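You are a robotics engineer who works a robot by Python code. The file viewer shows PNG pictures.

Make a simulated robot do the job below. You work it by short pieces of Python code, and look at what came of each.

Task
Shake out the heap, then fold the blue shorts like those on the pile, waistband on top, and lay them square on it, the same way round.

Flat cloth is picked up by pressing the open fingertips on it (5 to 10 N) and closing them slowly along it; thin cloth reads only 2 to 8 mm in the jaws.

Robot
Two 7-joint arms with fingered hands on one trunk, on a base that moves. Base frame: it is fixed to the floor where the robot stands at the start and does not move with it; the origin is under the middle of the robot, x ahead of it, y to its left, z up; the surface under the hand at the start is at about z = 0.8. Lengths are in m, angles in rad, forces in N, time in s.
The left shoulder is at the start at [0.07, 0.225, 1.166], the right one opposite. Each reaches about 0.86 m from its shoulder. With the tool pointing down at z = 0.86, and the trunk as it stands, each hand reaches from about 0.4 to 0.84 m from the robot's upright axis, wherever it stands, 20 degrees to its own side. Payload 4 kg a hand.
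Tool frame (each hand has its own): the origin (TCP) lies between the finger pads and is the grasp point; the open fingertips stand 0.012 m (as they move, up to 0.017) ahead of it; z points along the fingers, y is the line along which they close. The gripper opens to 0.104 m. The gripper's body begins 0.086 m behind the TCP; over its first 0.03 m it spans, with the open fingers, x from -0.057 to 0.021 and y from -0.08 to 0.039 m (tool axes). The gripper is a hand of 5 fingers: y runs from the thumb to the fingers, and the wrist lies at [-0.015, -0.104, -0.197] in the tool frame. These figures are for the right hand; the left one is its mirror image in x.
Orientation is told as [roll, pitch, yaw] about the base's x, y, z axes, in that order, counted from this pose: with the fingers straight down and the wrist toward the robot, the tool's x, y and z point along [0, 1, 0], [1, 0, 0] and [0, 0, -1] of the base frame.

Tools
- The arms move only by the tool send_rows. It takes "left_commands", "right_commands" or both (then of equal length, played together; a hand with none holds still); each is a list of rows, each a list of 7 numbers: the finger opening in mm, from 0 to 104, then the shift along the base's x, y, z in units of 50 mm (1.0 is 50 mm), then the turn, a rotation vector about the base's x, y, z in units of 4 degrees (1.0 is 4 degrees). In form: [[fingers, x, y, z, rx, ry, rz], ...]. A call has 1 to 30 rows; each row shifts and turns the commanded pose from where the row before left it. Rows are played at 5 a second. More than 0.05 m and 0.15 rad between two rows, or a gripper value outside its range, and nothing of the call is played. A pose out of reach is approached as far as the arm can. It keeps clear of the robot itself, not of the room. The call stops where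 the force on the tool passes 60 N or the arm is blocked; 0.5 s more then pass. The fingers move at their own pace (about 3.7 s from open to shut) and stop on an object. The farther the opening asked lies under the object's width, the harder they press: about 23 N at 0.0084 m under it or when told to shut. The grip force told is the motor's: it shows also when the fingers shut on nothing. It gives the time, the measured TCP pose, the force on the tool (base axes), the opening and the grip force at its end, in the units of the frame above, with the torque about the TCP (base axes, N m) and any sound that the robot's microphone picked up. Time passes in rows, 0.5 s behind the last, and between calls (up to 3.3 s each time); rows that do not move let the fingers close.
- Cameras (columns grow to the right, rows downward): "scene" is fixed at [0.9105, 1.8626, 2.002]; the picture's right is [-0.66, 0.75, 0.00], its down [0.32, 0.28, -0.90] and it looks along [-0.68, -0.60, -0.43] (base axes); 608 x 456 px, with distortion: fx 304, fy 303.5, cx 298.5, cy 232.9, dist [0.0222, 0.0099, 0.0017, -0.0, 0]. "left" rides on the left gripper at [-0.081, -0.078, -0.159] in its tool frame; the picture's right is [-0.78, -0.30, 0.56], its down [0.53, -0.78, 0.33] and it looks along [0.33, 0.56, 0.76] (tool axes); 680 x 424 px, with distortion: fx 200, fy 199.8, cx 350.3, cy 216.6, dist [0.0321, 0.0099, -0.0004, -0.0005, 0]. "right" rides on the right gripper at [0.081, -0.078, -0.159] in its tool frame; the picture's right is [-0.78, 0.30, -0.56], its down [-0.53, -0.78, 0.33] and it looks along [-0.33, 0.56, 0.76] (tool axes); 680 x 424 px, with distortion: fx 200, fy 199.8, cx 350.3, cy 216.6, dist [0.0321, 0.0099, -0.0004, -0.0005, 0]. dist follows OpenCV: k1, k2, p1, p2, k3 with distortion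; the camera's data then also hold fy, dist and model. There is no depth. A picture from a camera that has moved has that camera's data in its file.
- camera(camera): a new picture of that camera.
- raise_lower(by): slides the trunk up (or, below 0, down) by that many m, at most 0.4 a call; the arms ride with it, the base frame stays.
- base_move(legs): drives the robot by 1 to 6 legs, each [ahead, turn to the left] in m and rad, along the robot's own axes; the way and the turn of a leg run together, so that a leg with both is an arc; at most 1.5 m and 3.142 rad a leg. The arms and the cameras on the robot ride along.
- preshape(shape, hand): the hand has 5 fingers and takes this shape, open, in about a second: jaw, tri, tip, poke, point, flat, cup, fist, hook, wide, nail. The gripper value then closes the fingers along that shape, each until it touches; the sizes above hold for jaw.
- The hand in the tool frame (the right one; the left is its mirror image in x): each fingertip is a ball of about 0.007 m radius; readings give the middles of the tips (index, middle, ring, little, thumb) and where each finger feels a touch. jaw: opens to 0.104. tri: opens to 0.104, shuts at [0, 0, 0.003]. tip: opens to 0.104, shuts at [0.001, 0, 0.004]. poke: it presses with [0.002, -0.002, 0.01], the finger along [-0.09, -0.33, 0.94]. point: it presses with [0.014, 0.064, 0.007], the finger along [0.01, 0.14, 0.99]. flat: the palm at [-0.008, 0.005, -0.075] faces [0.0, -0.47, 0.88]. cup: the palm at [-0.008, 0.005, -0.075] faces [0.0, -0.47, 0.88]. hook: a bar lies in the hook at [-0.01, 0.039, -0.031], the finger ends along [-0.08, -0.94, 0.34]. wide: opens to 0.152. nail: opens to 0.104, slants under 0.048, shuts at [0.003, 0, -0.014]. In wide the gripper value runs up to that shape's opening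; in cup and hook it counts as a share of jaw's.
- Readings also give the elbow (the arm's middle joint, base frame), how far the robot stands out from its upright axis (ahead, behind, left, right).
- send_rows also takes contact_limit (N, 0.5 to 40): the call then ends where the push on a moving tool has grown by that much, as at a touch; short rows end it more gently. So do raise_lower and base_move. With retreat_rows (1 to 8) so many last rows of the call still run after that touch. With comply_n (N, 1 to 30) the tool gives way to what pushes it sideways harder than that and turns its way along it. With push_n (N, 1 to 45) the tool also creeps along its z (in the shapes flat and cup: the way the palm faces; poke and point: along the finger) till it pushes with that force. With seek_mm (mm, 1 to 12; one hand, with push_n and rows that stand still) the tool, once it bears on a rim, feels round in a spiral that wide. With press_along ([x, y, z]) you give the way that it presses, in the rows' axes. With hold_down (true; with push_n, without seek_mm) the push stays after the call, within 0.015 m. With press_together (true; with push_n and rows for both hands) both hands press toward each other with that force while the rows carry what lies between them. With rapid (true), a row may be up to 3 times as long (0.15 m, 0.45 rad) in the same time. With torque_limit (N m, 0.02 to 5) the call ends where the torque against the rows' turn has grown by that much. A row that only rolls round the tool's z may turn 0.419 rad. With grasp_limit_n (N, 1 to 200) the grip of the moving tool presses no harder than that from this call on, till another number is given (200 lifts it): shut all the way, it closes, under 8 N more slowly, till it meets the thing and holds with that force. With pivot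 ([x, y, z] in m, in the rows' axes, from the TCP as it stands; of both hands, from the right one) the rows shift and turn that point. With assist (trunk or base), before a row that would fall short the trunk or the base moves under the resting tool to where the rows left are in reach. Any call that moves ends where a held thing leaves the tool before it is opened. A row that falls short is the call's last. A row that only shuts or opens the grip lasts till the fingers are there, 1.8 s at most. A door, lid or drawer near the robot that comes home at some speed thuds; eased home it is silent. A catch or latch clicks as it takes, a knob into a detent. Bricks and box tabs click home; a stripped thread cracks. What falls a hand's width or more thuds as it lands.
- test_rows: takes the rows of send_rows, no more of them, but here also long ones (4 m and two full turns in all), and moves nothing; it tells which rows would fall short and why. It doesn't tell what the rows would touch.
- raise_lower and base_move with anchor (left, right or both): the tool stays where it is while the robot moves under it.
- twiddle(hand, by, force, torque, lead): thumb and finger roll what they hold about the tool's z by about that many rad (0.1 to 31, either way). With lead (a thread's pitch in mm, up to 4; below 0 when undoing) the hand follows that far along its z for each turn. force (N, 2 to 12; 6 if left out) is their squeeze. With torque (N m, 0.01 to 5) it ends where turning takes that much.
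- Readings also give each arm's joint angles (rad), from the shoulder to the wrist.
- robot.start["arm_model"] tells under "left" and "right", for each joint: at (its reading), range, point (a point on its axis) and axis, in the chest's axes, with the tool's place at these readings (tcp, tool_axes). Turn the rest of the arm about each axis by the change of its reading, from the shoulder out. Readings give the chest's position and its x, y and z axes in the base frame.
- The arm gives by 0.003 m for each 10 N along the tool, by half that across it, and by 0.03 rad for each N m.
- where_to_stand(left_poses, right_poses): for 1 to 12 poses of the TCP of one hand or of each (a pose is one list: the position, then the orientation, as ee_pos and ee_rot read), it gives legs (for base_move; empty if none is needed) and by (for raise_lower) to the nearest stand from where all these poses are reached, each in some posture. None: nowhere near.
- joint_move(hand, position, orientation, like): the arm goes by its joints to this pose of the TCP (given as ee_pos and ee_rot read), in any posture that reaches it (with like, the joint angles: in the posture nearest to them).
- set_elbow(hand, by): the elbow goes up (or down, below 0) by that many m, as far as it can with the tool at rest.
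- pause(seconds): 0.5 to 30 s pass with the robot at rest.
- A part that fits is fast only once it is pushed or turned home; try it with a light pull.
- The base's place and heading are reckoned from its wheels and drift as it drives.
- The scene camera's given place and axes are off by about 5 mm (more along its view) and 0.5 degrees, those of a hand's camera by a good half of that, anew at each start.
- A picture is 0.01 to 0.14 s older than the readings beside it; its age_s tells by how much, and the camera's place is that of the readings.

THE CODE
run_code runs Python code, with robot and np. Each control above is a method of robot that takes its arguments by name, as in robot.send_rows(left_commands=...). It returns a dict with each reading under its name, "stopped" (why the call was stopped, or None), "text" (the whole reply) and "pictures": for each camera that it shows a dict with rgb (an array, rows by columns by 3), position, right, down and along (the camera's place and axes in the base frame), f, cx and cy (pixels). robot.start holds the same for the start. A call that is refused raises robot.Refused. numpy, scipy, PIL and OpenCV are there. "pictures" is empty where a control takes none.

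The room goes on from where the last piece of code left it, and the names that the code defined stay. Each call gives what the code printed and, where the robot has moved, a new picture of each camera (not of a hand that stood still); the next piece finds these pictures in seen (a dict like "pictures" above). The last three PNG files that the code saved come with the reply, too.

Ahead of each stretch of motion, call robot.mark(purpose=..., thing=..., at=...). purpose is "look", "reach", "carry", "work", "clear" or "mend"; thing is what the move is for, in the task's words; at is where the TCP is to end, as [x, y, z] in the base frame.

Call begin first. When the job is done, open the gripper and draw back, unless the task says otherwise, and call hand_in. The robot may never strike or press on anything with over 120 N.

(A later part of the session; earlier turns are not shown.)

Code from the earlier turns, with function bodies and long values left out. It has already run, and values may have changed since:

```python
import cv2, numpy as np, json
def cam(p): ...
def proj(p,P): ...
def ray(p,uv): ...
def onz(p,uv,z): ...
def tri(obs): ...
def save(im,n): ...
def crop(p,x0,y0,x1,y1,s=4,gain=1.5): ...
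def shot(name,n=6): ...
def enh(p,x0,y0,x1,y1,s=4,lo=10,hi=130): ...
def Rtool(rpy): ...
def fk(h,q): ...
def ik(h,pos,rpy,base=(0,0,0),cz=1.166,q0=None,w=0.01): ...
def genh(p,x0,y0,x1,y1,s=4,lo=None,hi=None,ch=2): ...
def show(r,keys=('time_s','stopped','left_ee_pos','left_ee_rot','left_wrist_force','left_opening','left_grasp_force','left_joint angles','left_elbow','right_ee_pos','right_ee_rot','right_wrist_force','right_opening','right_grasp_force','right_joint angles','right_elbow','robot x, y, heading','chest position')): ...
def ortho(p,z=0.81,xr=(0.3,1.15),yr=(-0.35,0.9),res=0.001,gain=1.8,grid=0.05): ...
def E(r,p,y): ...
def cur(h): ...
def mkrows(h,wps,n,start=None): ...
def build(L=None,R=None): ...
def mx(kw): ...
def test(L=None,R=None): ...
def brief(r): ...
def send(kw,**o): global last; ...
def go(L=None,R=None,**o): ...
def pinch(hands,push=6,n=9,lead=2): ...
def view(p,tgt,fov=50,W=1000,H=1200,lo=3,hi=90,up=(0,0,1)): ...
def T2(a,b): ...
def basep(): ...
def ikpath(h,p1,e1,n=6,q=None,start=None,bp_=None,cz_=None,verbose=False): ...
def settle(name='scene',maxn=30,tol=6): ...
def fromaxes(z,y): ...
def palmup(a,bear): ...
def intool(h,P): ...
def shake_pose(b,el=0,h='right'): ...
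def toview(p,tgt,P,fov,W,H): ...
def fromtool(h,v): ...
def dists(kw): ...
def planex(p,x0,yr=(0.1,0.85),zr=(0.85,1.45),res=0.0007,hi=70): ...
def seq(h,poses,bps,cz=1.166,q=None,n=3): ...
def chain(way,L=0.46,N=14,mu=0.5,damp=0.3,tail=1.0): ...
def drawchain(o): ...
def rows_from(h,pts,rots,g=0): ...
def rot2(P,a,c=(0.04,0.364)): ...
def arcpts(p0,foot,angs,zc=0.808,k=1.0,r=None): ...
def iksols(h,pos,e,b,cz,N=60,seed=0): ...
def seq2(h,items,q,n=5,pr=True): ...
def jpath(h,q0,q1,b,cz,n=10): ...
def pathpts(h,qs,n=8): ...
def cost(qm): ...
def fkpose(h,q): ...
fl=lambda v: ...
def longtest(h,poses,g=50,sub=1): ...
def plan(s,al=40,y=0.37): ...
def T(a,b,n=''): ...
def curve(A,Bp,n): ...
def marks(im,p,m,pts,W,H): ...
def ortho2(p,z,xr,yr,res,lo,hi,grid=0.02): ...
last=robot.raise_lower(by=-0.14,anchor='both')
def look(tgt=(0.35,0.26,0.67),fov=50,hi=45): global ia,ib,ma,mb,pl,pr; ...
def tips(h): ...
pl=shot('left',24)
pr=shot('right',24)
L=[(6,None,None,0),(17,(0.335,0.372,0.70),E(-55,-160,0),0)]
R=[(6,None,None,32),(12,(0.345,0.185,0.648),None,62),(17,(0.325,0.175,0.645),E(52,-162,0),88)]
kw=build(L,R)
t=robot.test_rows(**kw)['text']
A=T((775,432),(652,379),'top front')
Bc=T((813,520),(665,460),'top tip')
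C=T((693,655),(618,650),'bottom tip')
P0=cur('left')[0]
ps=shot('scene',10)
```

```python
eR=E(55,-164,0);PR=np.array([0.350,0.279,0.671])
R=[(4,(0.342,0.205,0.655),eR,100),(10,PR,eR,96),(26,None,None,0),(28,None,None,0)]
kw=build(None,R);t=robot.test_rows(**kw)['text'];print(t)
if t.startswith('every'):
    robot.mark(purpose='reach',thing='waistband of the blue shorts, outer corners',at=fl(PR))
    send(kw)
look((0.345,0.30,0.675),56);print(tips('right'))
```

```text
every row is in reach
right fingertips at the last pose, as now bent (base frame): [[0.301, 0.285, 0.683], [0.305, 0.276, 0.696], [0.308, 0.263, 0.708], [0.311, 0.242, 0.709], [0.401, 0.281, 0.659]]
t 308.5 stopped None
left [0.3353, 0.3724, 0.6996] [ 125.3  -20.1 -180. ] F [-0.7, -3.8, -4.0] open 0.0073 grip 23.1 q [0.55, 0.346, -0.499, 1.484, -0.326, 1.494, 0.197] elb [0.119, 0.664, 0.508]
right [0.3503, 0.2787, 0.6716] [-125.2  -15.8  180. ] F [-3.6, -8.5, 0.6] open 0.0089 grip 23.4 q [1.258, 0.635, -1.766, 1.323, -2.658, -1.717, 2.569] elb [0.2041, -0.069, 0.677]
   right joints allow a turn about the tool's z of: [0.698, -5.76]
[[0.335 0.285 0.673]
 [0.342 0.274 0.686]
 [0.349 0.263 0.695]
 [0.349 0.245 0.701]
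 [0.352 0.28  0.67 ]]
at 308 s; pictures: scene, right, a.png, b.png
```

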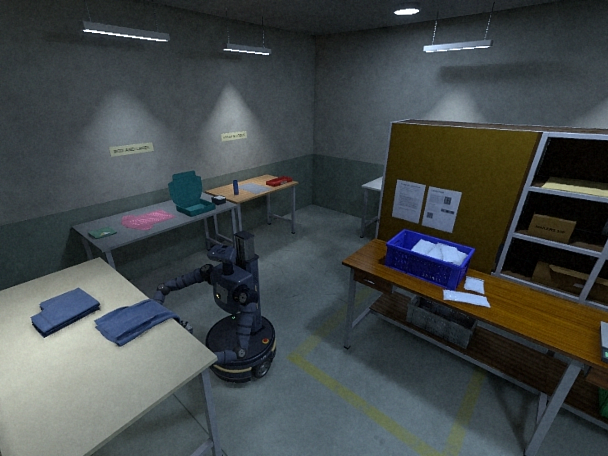

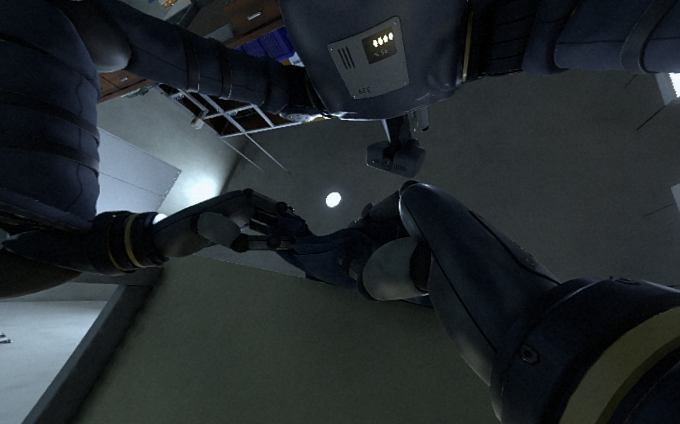

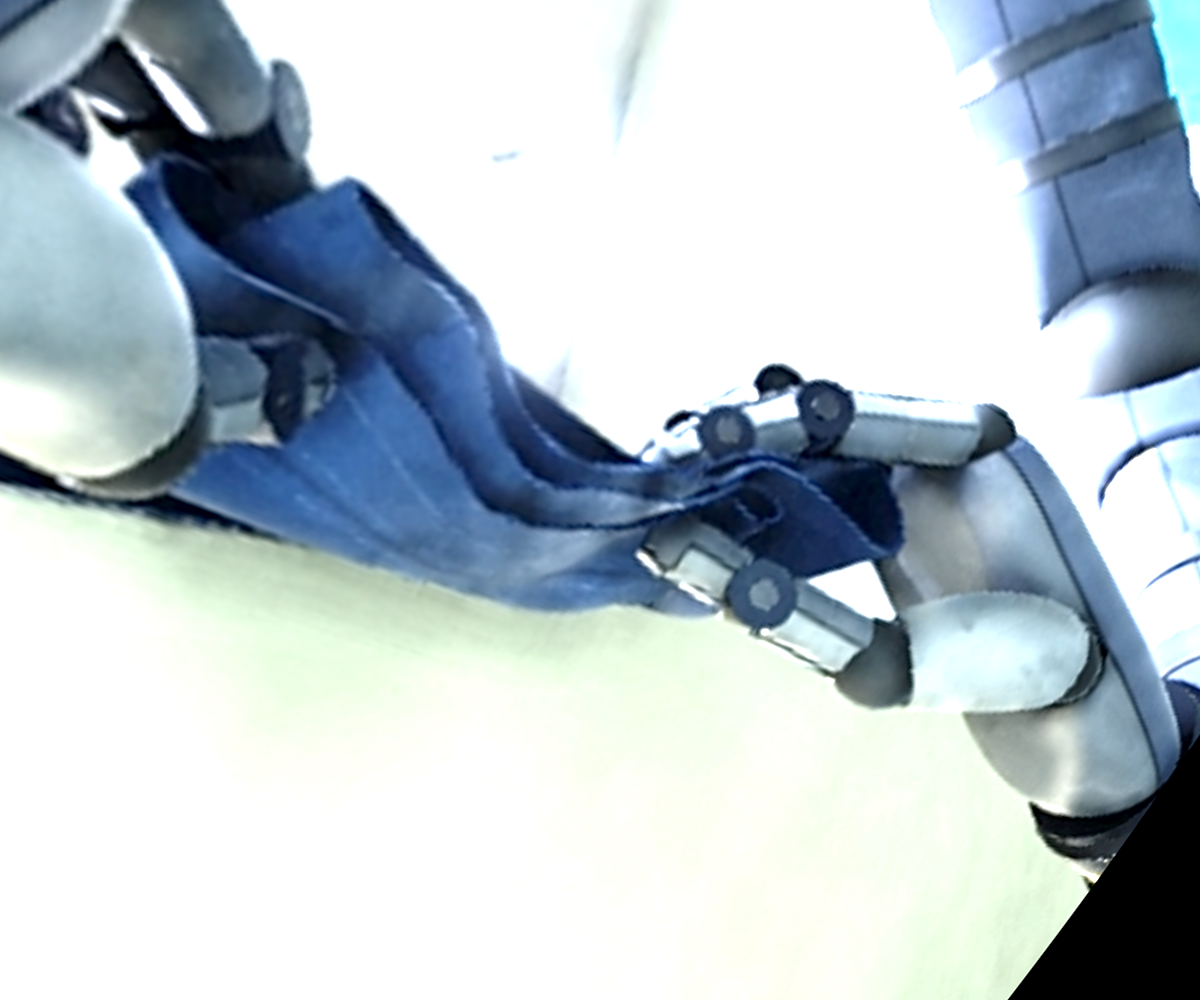

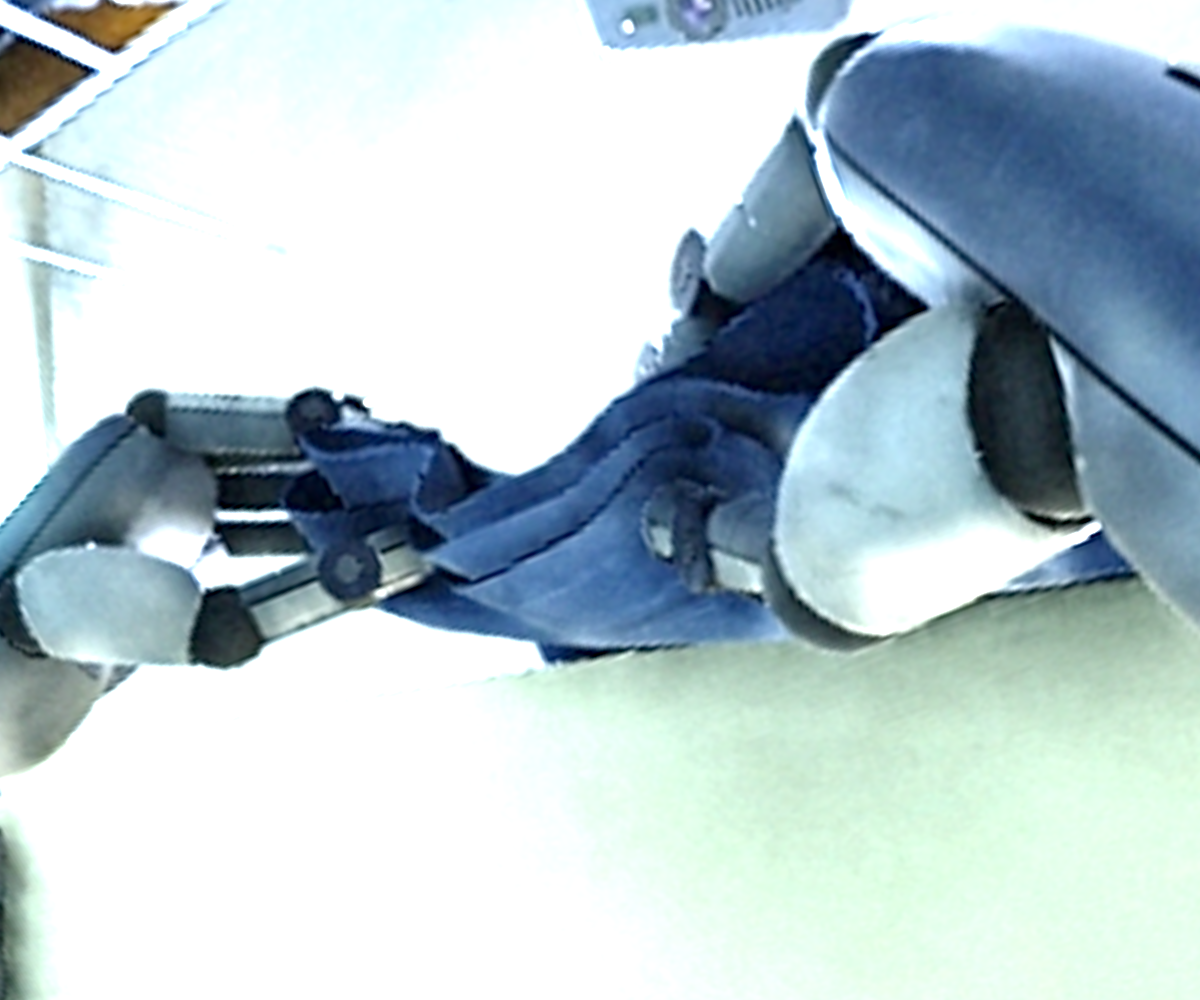

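```python
YL,YR=0.3755,0.2745
dzz=np.array([0,0,-0.35])
for h,s,y in (('left',1,YL),('right',-1,YR)):
    longtest(h,[((0.255,y,0.72),E(-s*55,-125,0)),(np.array((0.34,y,1.08))+dzz,E(-s*55,-45,0)),(np.array((0.55,y,1.27))+dzz,E(-s*55,-25,0)),(np.array((0.36,y,1.06))+dzz,E(-s*55,-25,0)),(np.array((0.55,y,0.87))+dzz,E(-s*55,15,0))],sub=5)
    longtest(h,[((0.255,y,0.72),E(-s*55,-125,0)),(np.array((0.34,y,1.08))+dzz,E(-s*55,-45,0)),(np.array((0.48,y,1.0))+dzz,E(-s*55,-15,0)),(np.array((0.56,y,0.86))+dzz,E(-s*55,20,0))],sub=5)
L=[(12,(0.255,YL,0.72),E(-55,-125,0),0)];R=[(12,(0.255,YR,0.72),E(55,-125,0),0)]
test(L,R);print(dists(build(L,R)))
```

```text
left every row is in reach
left every row is in reach
right every row is in reach
right every row is in reach
{'left_commands': (np.float64(0.009), np.float64(0.051)), 'right_commands': (np.float64(0.012), np.float64(0.057))}
every row is in reach
left fingertips at the last pose, as now bent (base frame): [[0.245, 0.369, 0.73], [0.257, 0.379, 0.735], [0.27, 0.391, 0.739], [0.273, 0.41, 0.744], [0.255, 0.374, 0.717]]
right fingertips at the last pose, as now bent (base frame): [[0.245, 0.281, 0.731], [0.258, 0.27, 0.736], [0.269, 0.259, 0.739], [0.272, 0.241, 0.743], [0.255, 0.276, 0.717]]
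[0.0988 0.0986 0.0985 0.0984 0.0985 0.0986 0.0989 0.0993 0.0998 0.1003 0.1007 0.101 ]
at 308 s; pictures: scene
```

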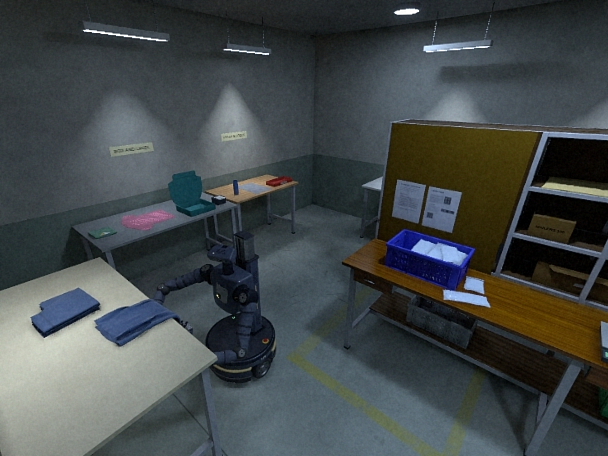

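```python
robot.mark(purpose='work',thing='fold the blue shorts, waistband over the legs',at=[0.33,0.325,1.085])
go(L,R)
if last['stopped'] is None and max(cur('left')[0][0],cur('right')[0][0])<0.27:
    last=robot.raise_lower(by=0.35);brief(last)
    L=[(20,(0.335,YL,1.085),E(-55,-45,0),0)];R=[(20,(0.335,YR,1.085),E(55,-45,0),0)]
    kw=build(L,R);t=robot.test_rows(**kw)['text'];print(t.split('\n')[0])
    if t.startswith('every') and last['stopped'] is None: send(kw)
pl=shot('left',8);pr=shot('right',8);ps=shot('scene',10)
save(view(ps,(0.45,0.28,0.9),24,1200,900,5,170)[0],'c')
save(enh(pl,0,0,680,424,2,3,130),'a');save(enh(pr,0,0,680,424,2,3,130),'b')
```

```text
t 311.4 stopped None
left [0.2552, 0.3752, 0.7196] [ 124.5  -54.9 -179.4] F [1.6, -3.2, -2.4] open 0.0046 grip 23.1 q [0.129, 0.539, -0.452, 2.121, -0.15, 0.831, 0.447] elb [-0.005, 0.723, 0.483]
right [0.2543, 0.2753, 0.7194] [-125.   -55.1 -179.5] F [-0.6, -5.1, -0.3] open 0.0069 grip 22.7 q [1.211, 1.014, -1.829, 2.121, -2.265, -1.248, 2.648] elb [0.119, -0.159, 0.694]
   left joints allow a turn about the tool's z of: [2.094, -1.571]
   right joints allow a turn about the tool's z of: [1.047, -2.094]
t 316.3 stopped None
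left [0.2557, 0.3749, 1.0692] [ 124.6  -54.9 -179.5] F [-0.7, -2.1, -3.2] open 0.0046 grip 22.8 q [0.126, 0.531, -0.447, 2.119, -0.162, 0.834, 0.456] elb [-0.006, 0.721, 0.832]
right [0.2547, 0.2749, 1.0682] [-125.   -55.  -179.5] F [-2.1, -4.2, -2.7] open 0.0069 grip 23.5 q [1.218, 1.012, -1.84, 2.119, -2.264, -1.255, 2.644] elb [0.119, -0.158, 1.045]
every row is in reach
t 320.9 stopped None
left [0.3341, 0.3751, 1.0857] [-55.6 -45.1   0.6] F [0.5, -2.7, -2.4] open 0.0046 grip 23.8 q [0.445, 0.639, -0.431, 2.466, 0.463, -0.73, 1.101] elb [0.072, 0.751, 0.881]
right [0.3353, 0.2749, 1.0865] [ 54.8 -44.8   0.1] F [-2.2, -4.2, -1.0] open 0.0066 grip 23.5 q [1.6, 1.18, -1.742, 2.466, -0.422, -0.609, 2.51] elb [0.086, -0.186, 1.118]
   left joints allow a turn about the tool's z of: [5.236, -0.175]
   right joints allow a turn about the tool's z of: [0.175, -0.349]
at 321 s; pictures: scene, right, left, c.png, a.png, b.png
```

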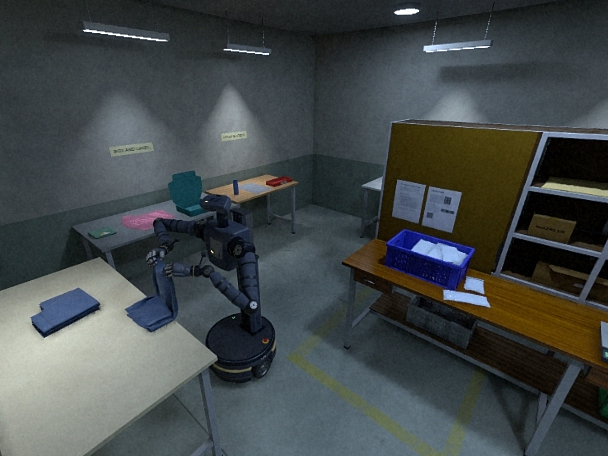

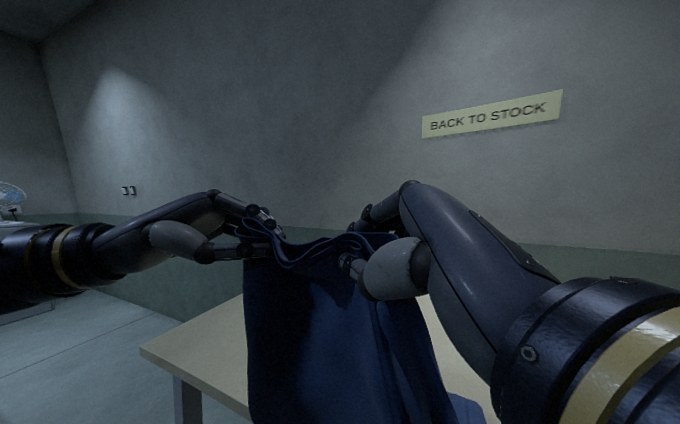

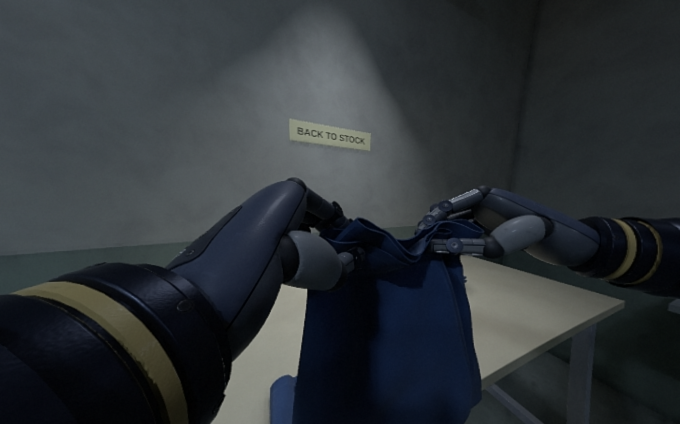

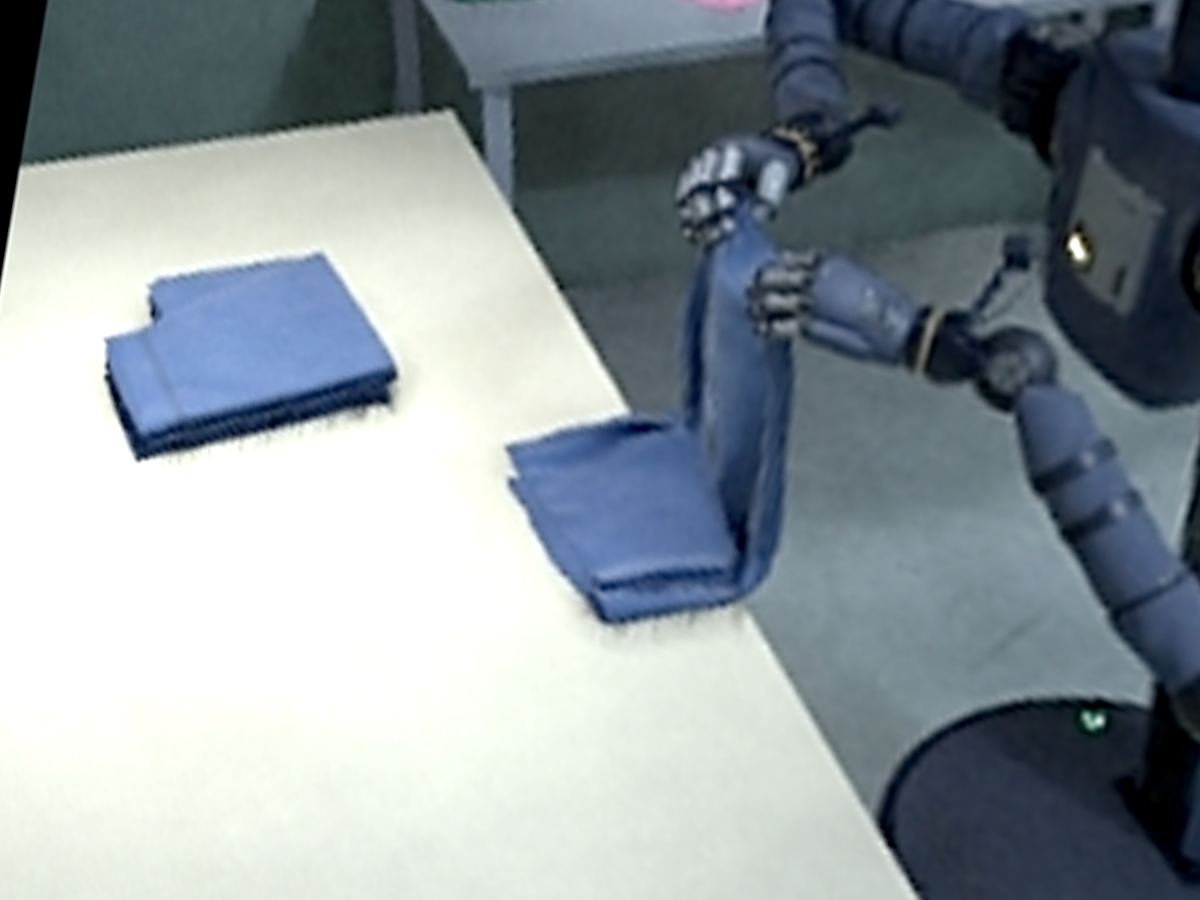

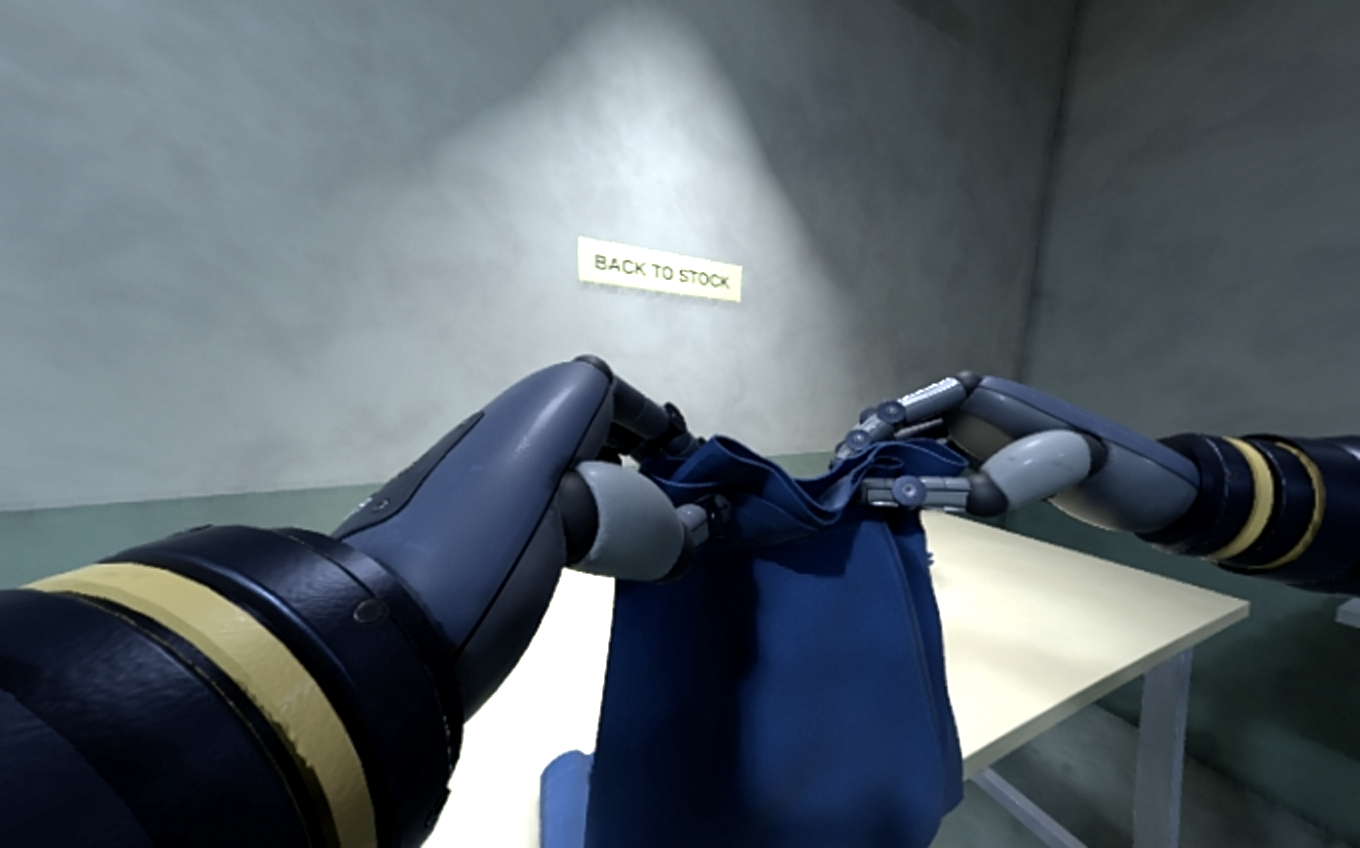

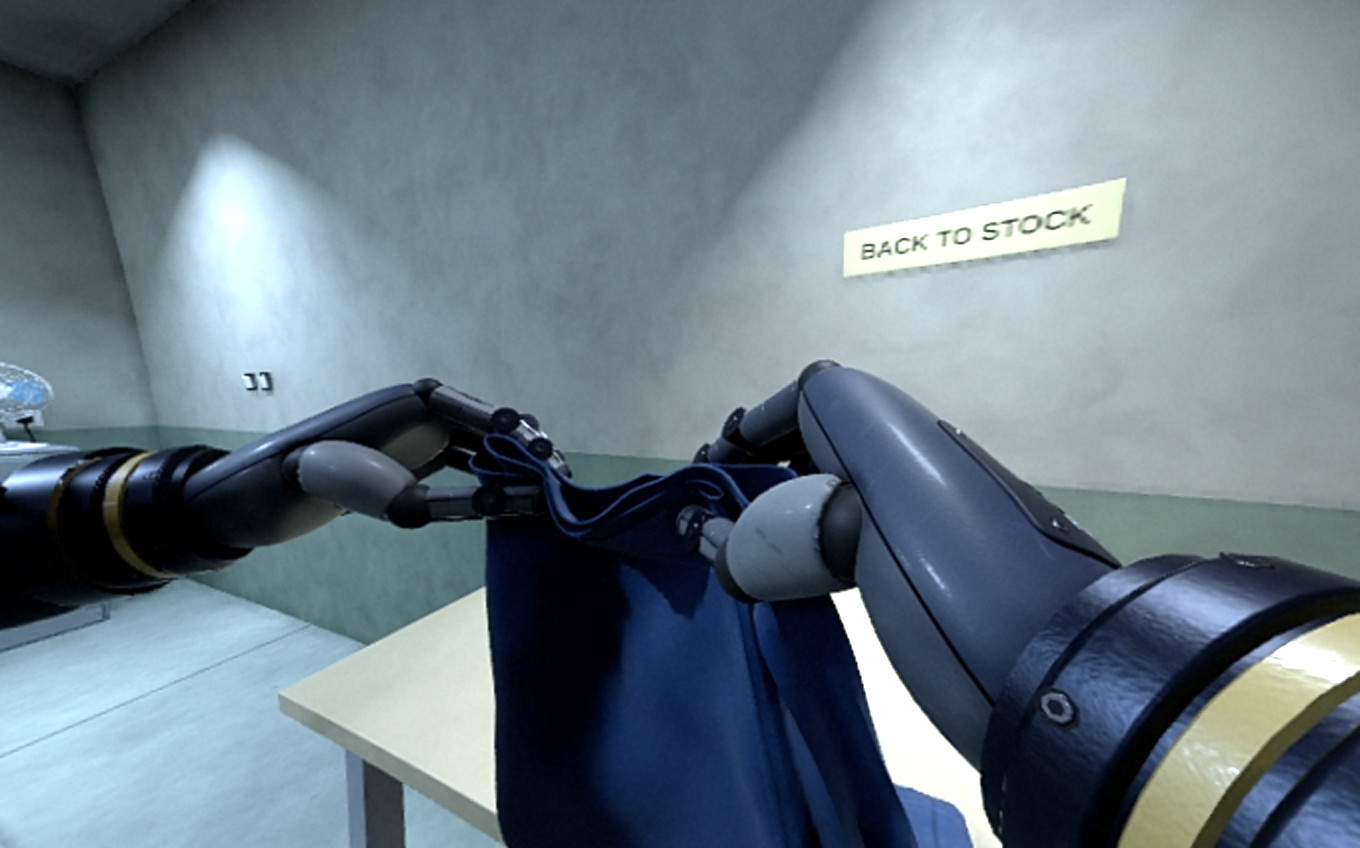

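```python
ps=shot('scene',24)
save(ortho(ps,0.808,(0.28,0.68),(-0.02,0.52),0.0005,1.2,0.05),'a')
pr=shot('right',16);pl=shot('left',16)
save(np.hstack([planex(pl,0.345,(0.1,0.48),(0.8,1.15),0.0006,50),planex(pr,0.345,(0.1,0.48),(0.8,1.15),0.0006,50)]),'b')
save(view(ps,(0.40,0.28,0.92),14,1000,1000,5,140)[0],'c')
```

```text
at 321 s; pictures: a.png, b.png, c.png
```

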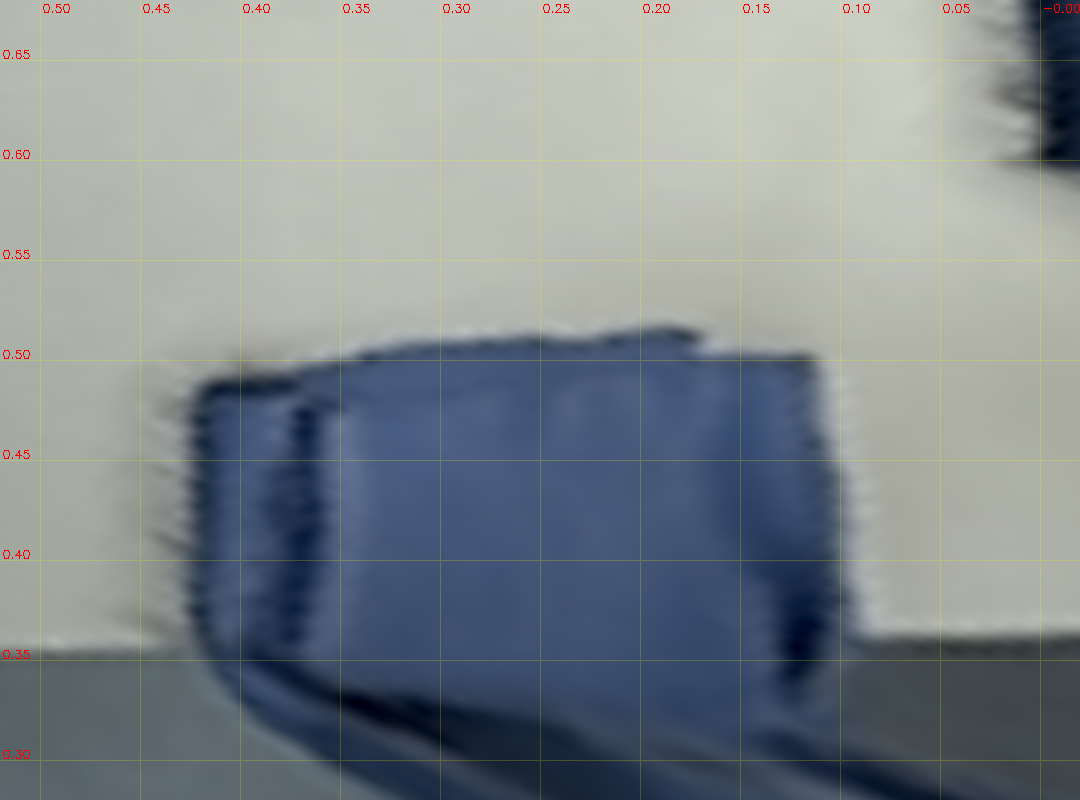

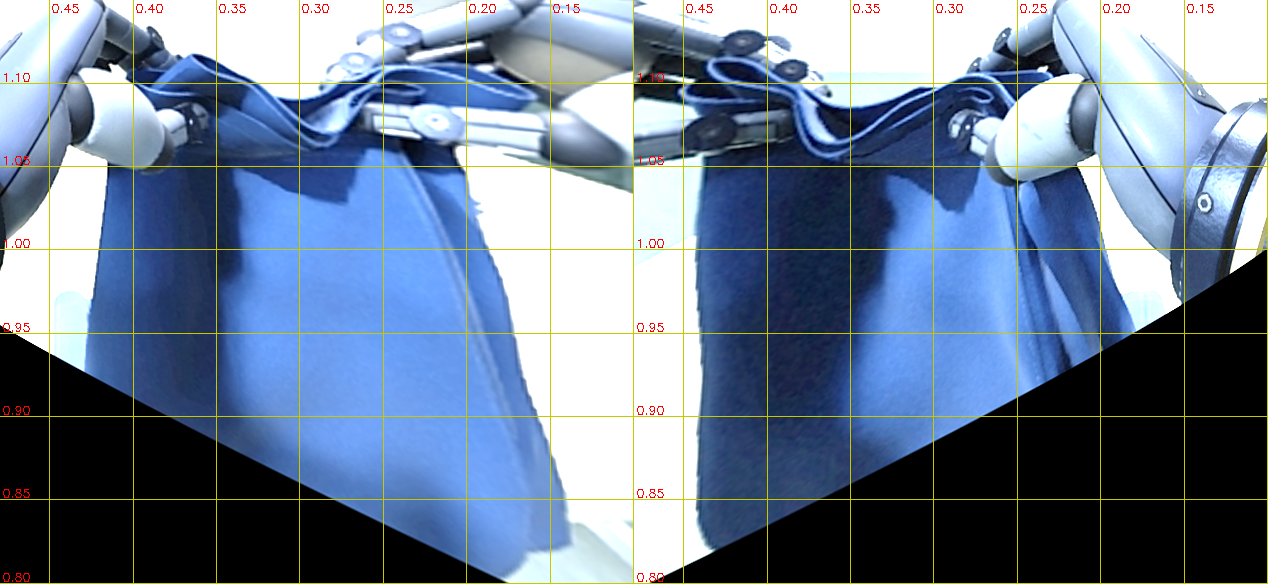

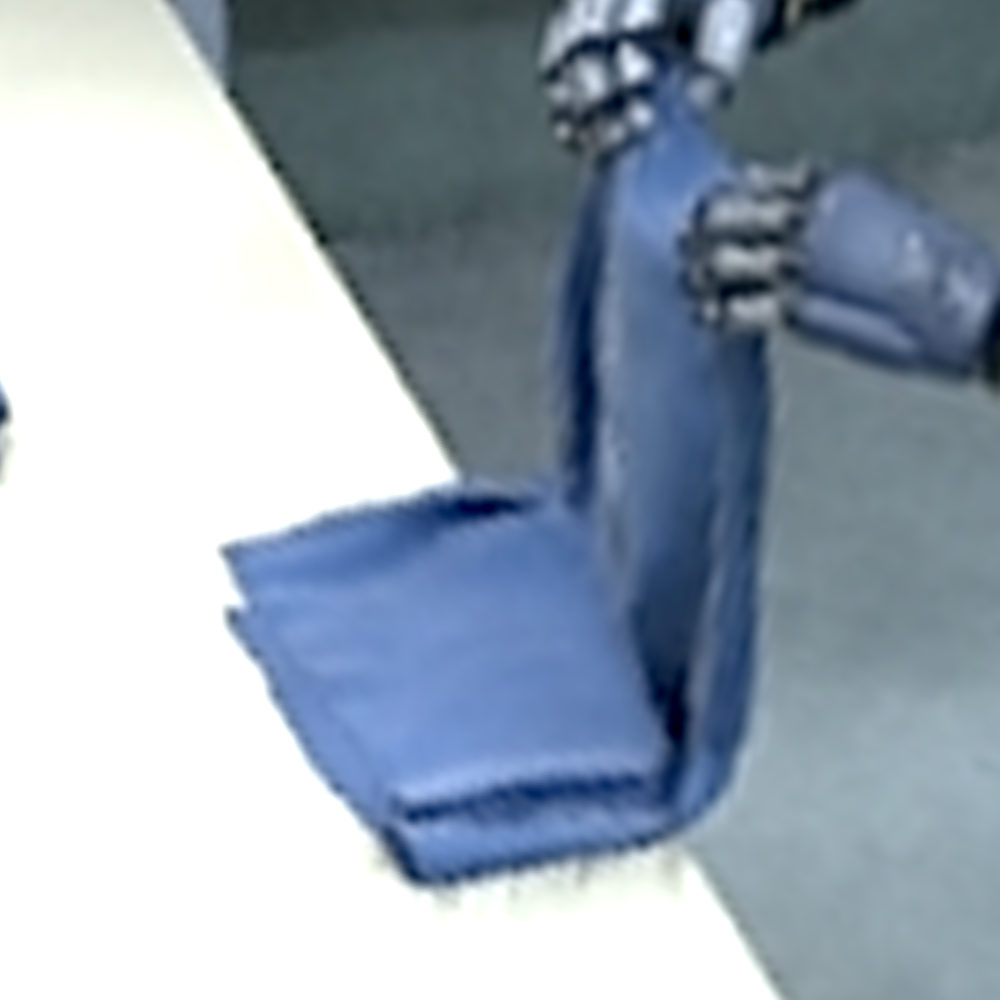

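```python
YL,YR=0.377,0.273
def both(wps,al=55):
    L=[(n,(x,YL,z),E(-al,th,0),0) for n,x,z,th in wps];R=[(n,(x,YR,z),E(al,th,0),0) for n,x,z,th in wps];return L,R
L,R=both([(8,0.43,1.185,-32),(15,0.54,1.265,-24),(22,0.62,1.285,-20)])
kw=build(L,R);t=robot.test_rows(**kw)['text'];print(t.split('\n')[0])
ok=t.startswith('every')
for h,s,y in (('left',1,YL),('right',-1,YR)):
    longtest(h,[((0.43,y,1.185),E(-s*55,-32,0)),((0.62,y,1.285),E(-s*55,-20,0)),((0.5,y,1.17),E(-s*55,-20,0)),((0.355,y,1.075),E(-s*55,-25,0)),((0.48,y,1.0),E(-s*55,-10,0)),((0.56,y,0.86),E(-s*55,20,0))],sub=5)
```

```text
every row is in reach
left every row is in reach
right every row is in reach
at 321 s; pictures: scene
```

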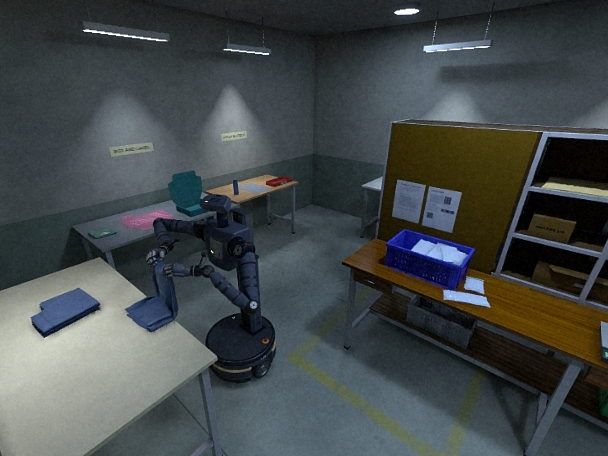

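```python
robot.mark(purpose='mend',thing='let the legs of the blue shorts hang even',at=[0.62,0.325,1.285])
send(kw)
pl=shot('left',8);pr=shot('right',8);ps=shot('scene',12)
save(view(ps,(0.6,0.28,1.03),22,1000,1100,5,150)[0],'c')
save(enh(pl,170,150,560,424,3,3,110),'a');save(enh(pr,140,150,530,424,3,3,110),'b')
```

```text
t 326.4 stopped None
left [0.621, 0.3774, 1.2847] [-54.9 -19.7  -0.2] F [-0.2, -3.3, -2.1] open 0.0043 grip 22.8 q [1.599, 0.204, -0.534, 0.894, 1.192, -1.051, 0.604] elb [0.265, 0.619, 1.142]
right [0.6207, 0.2732, 1.2845] [ 54.9 -20.2  -0.1] F [-0.6, -2.9, -0.7] open 0.0063 grip 23.2 q [2.335, 0.272, -2.559, 0.922, 0.51, 0.518, 2.899] elb [0.185, 0.033, 1.326]
   left joints allow a turn about the tool's z of: [0.698, -0.873]
   right joints allow a turn about the tool's z of: [0.0, -0.698]
at 329 s; pictures: scene, right, left, c.png, a.png, b.png
```

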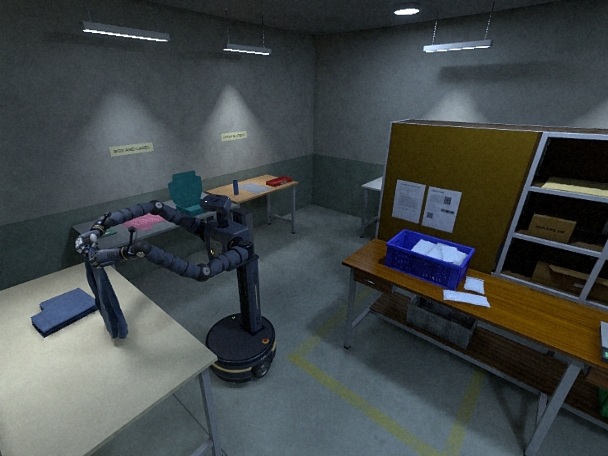

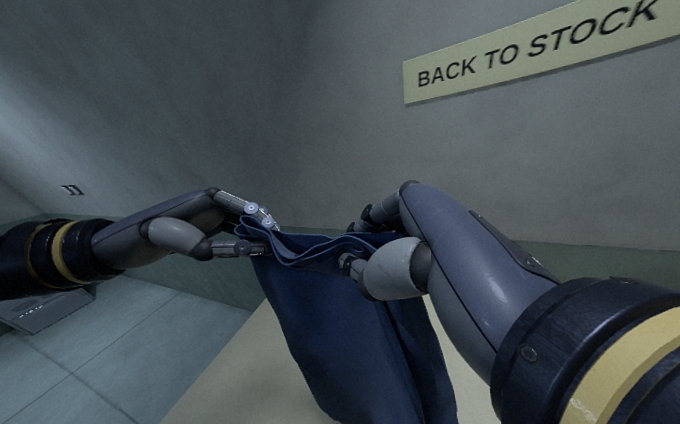

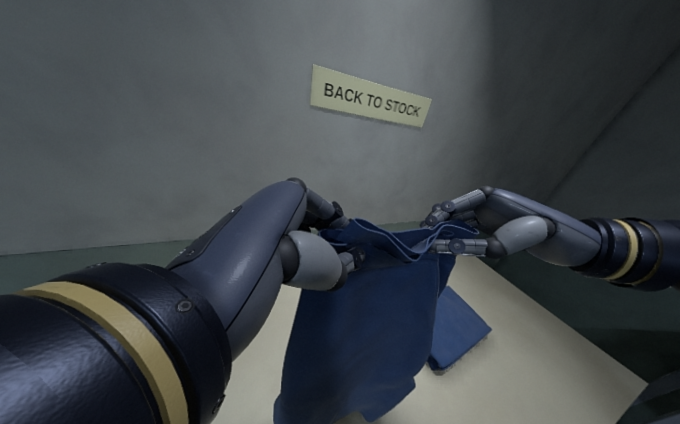

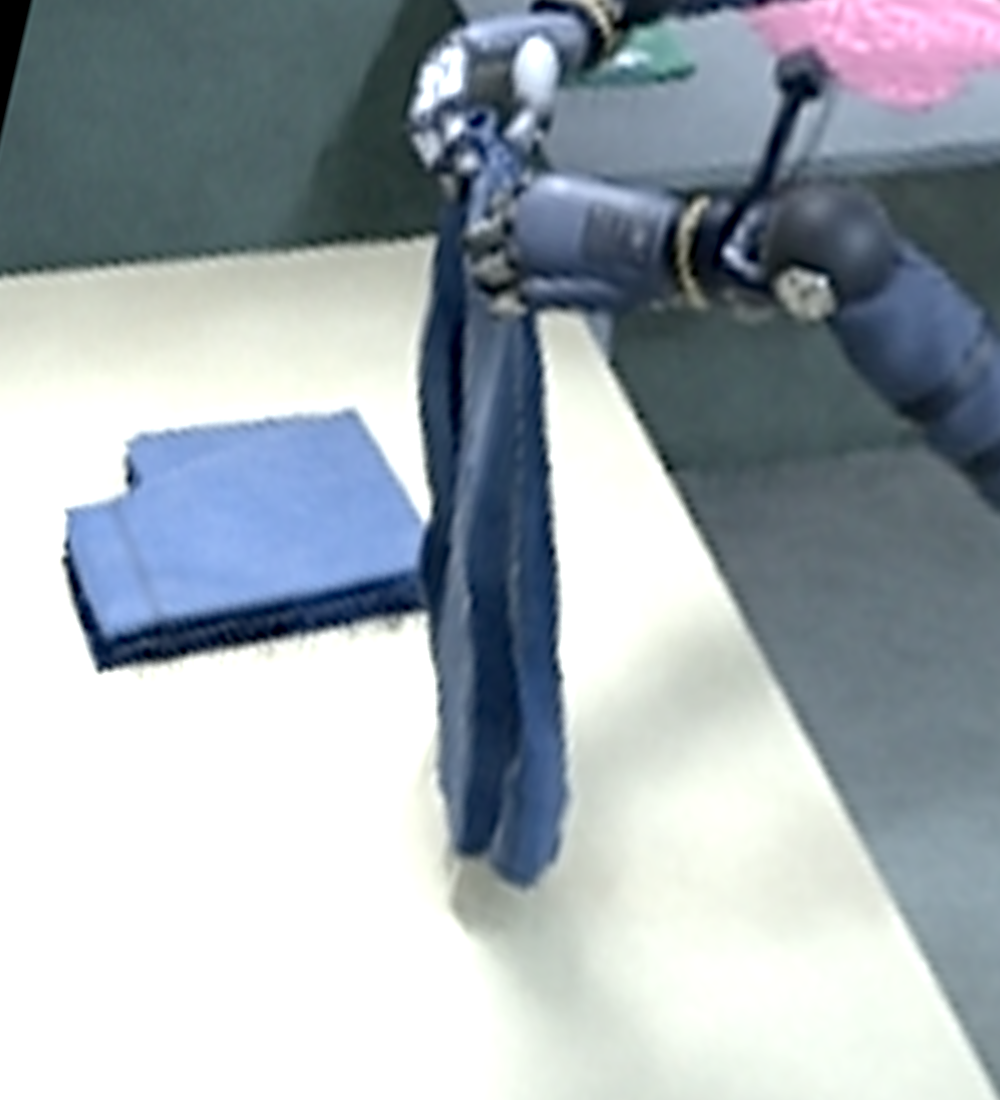

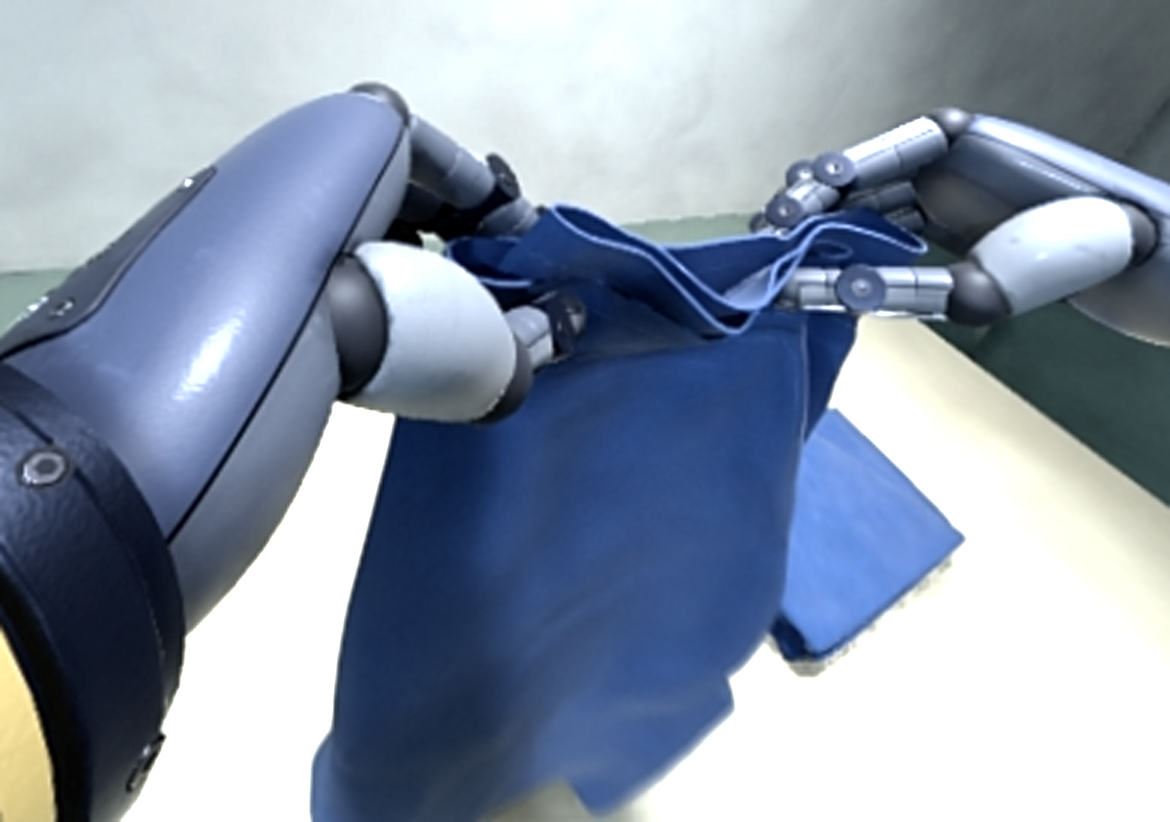

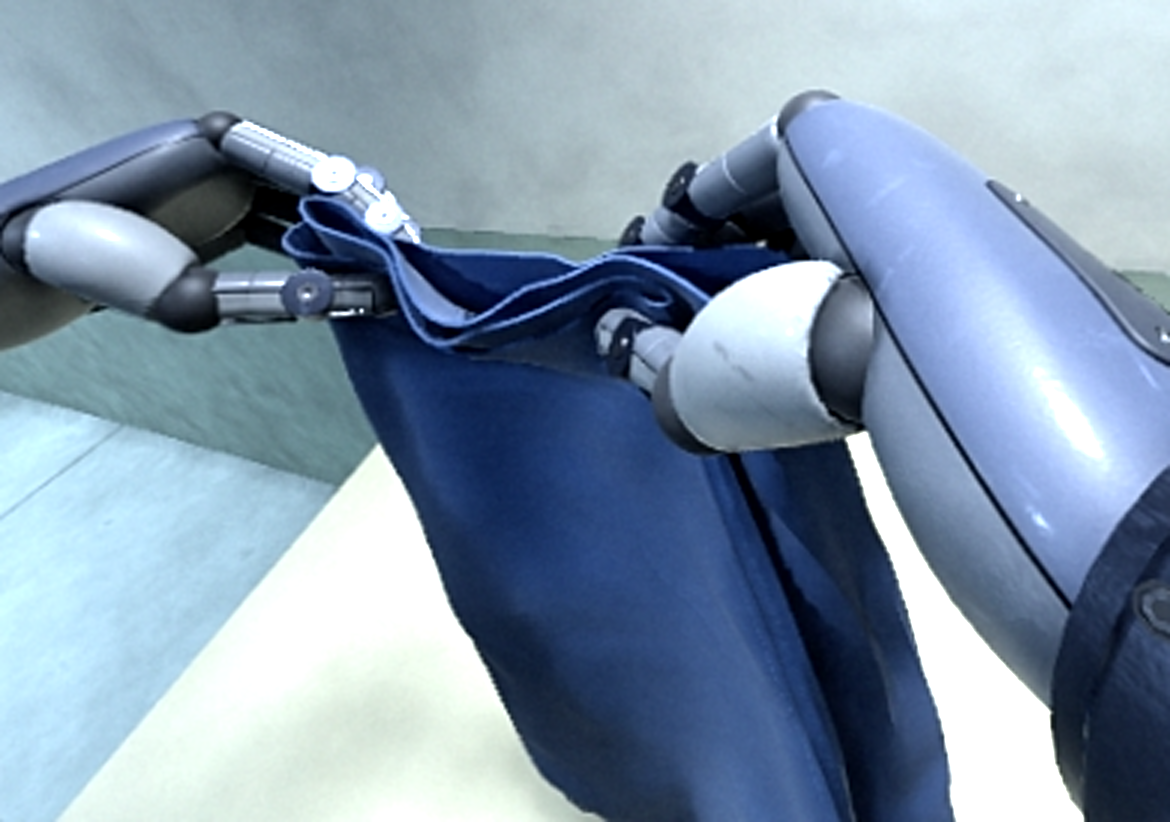

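```python
pl=shot('left',12);pr=shot('right',12);ps=shot('scene',16)
save(np.hstack([planex(pl,0.62,(0.08,0.52),(0.78,1.33),0.0007,70),planex(pr,0.62,(0.08,0.52),(0.78,1.33),0.0007,70)]),'a')
ic,mc=view(ps,(0.62,0.28,0.95),14,1000,1100,5,120);save(ic,'c')
ia,ma=view(pl,(0.62,0.28,0.9),50,1200,1000,3,90,up=(1,0,0.3));save(ia,'b')
print(pl['position'],pr['position'])
```

```text
[0.494  0.4611 1.4068] [0.4919 0.1899 1.405 ]
at 329 s; pictures: a.png, c.png, b.png
```

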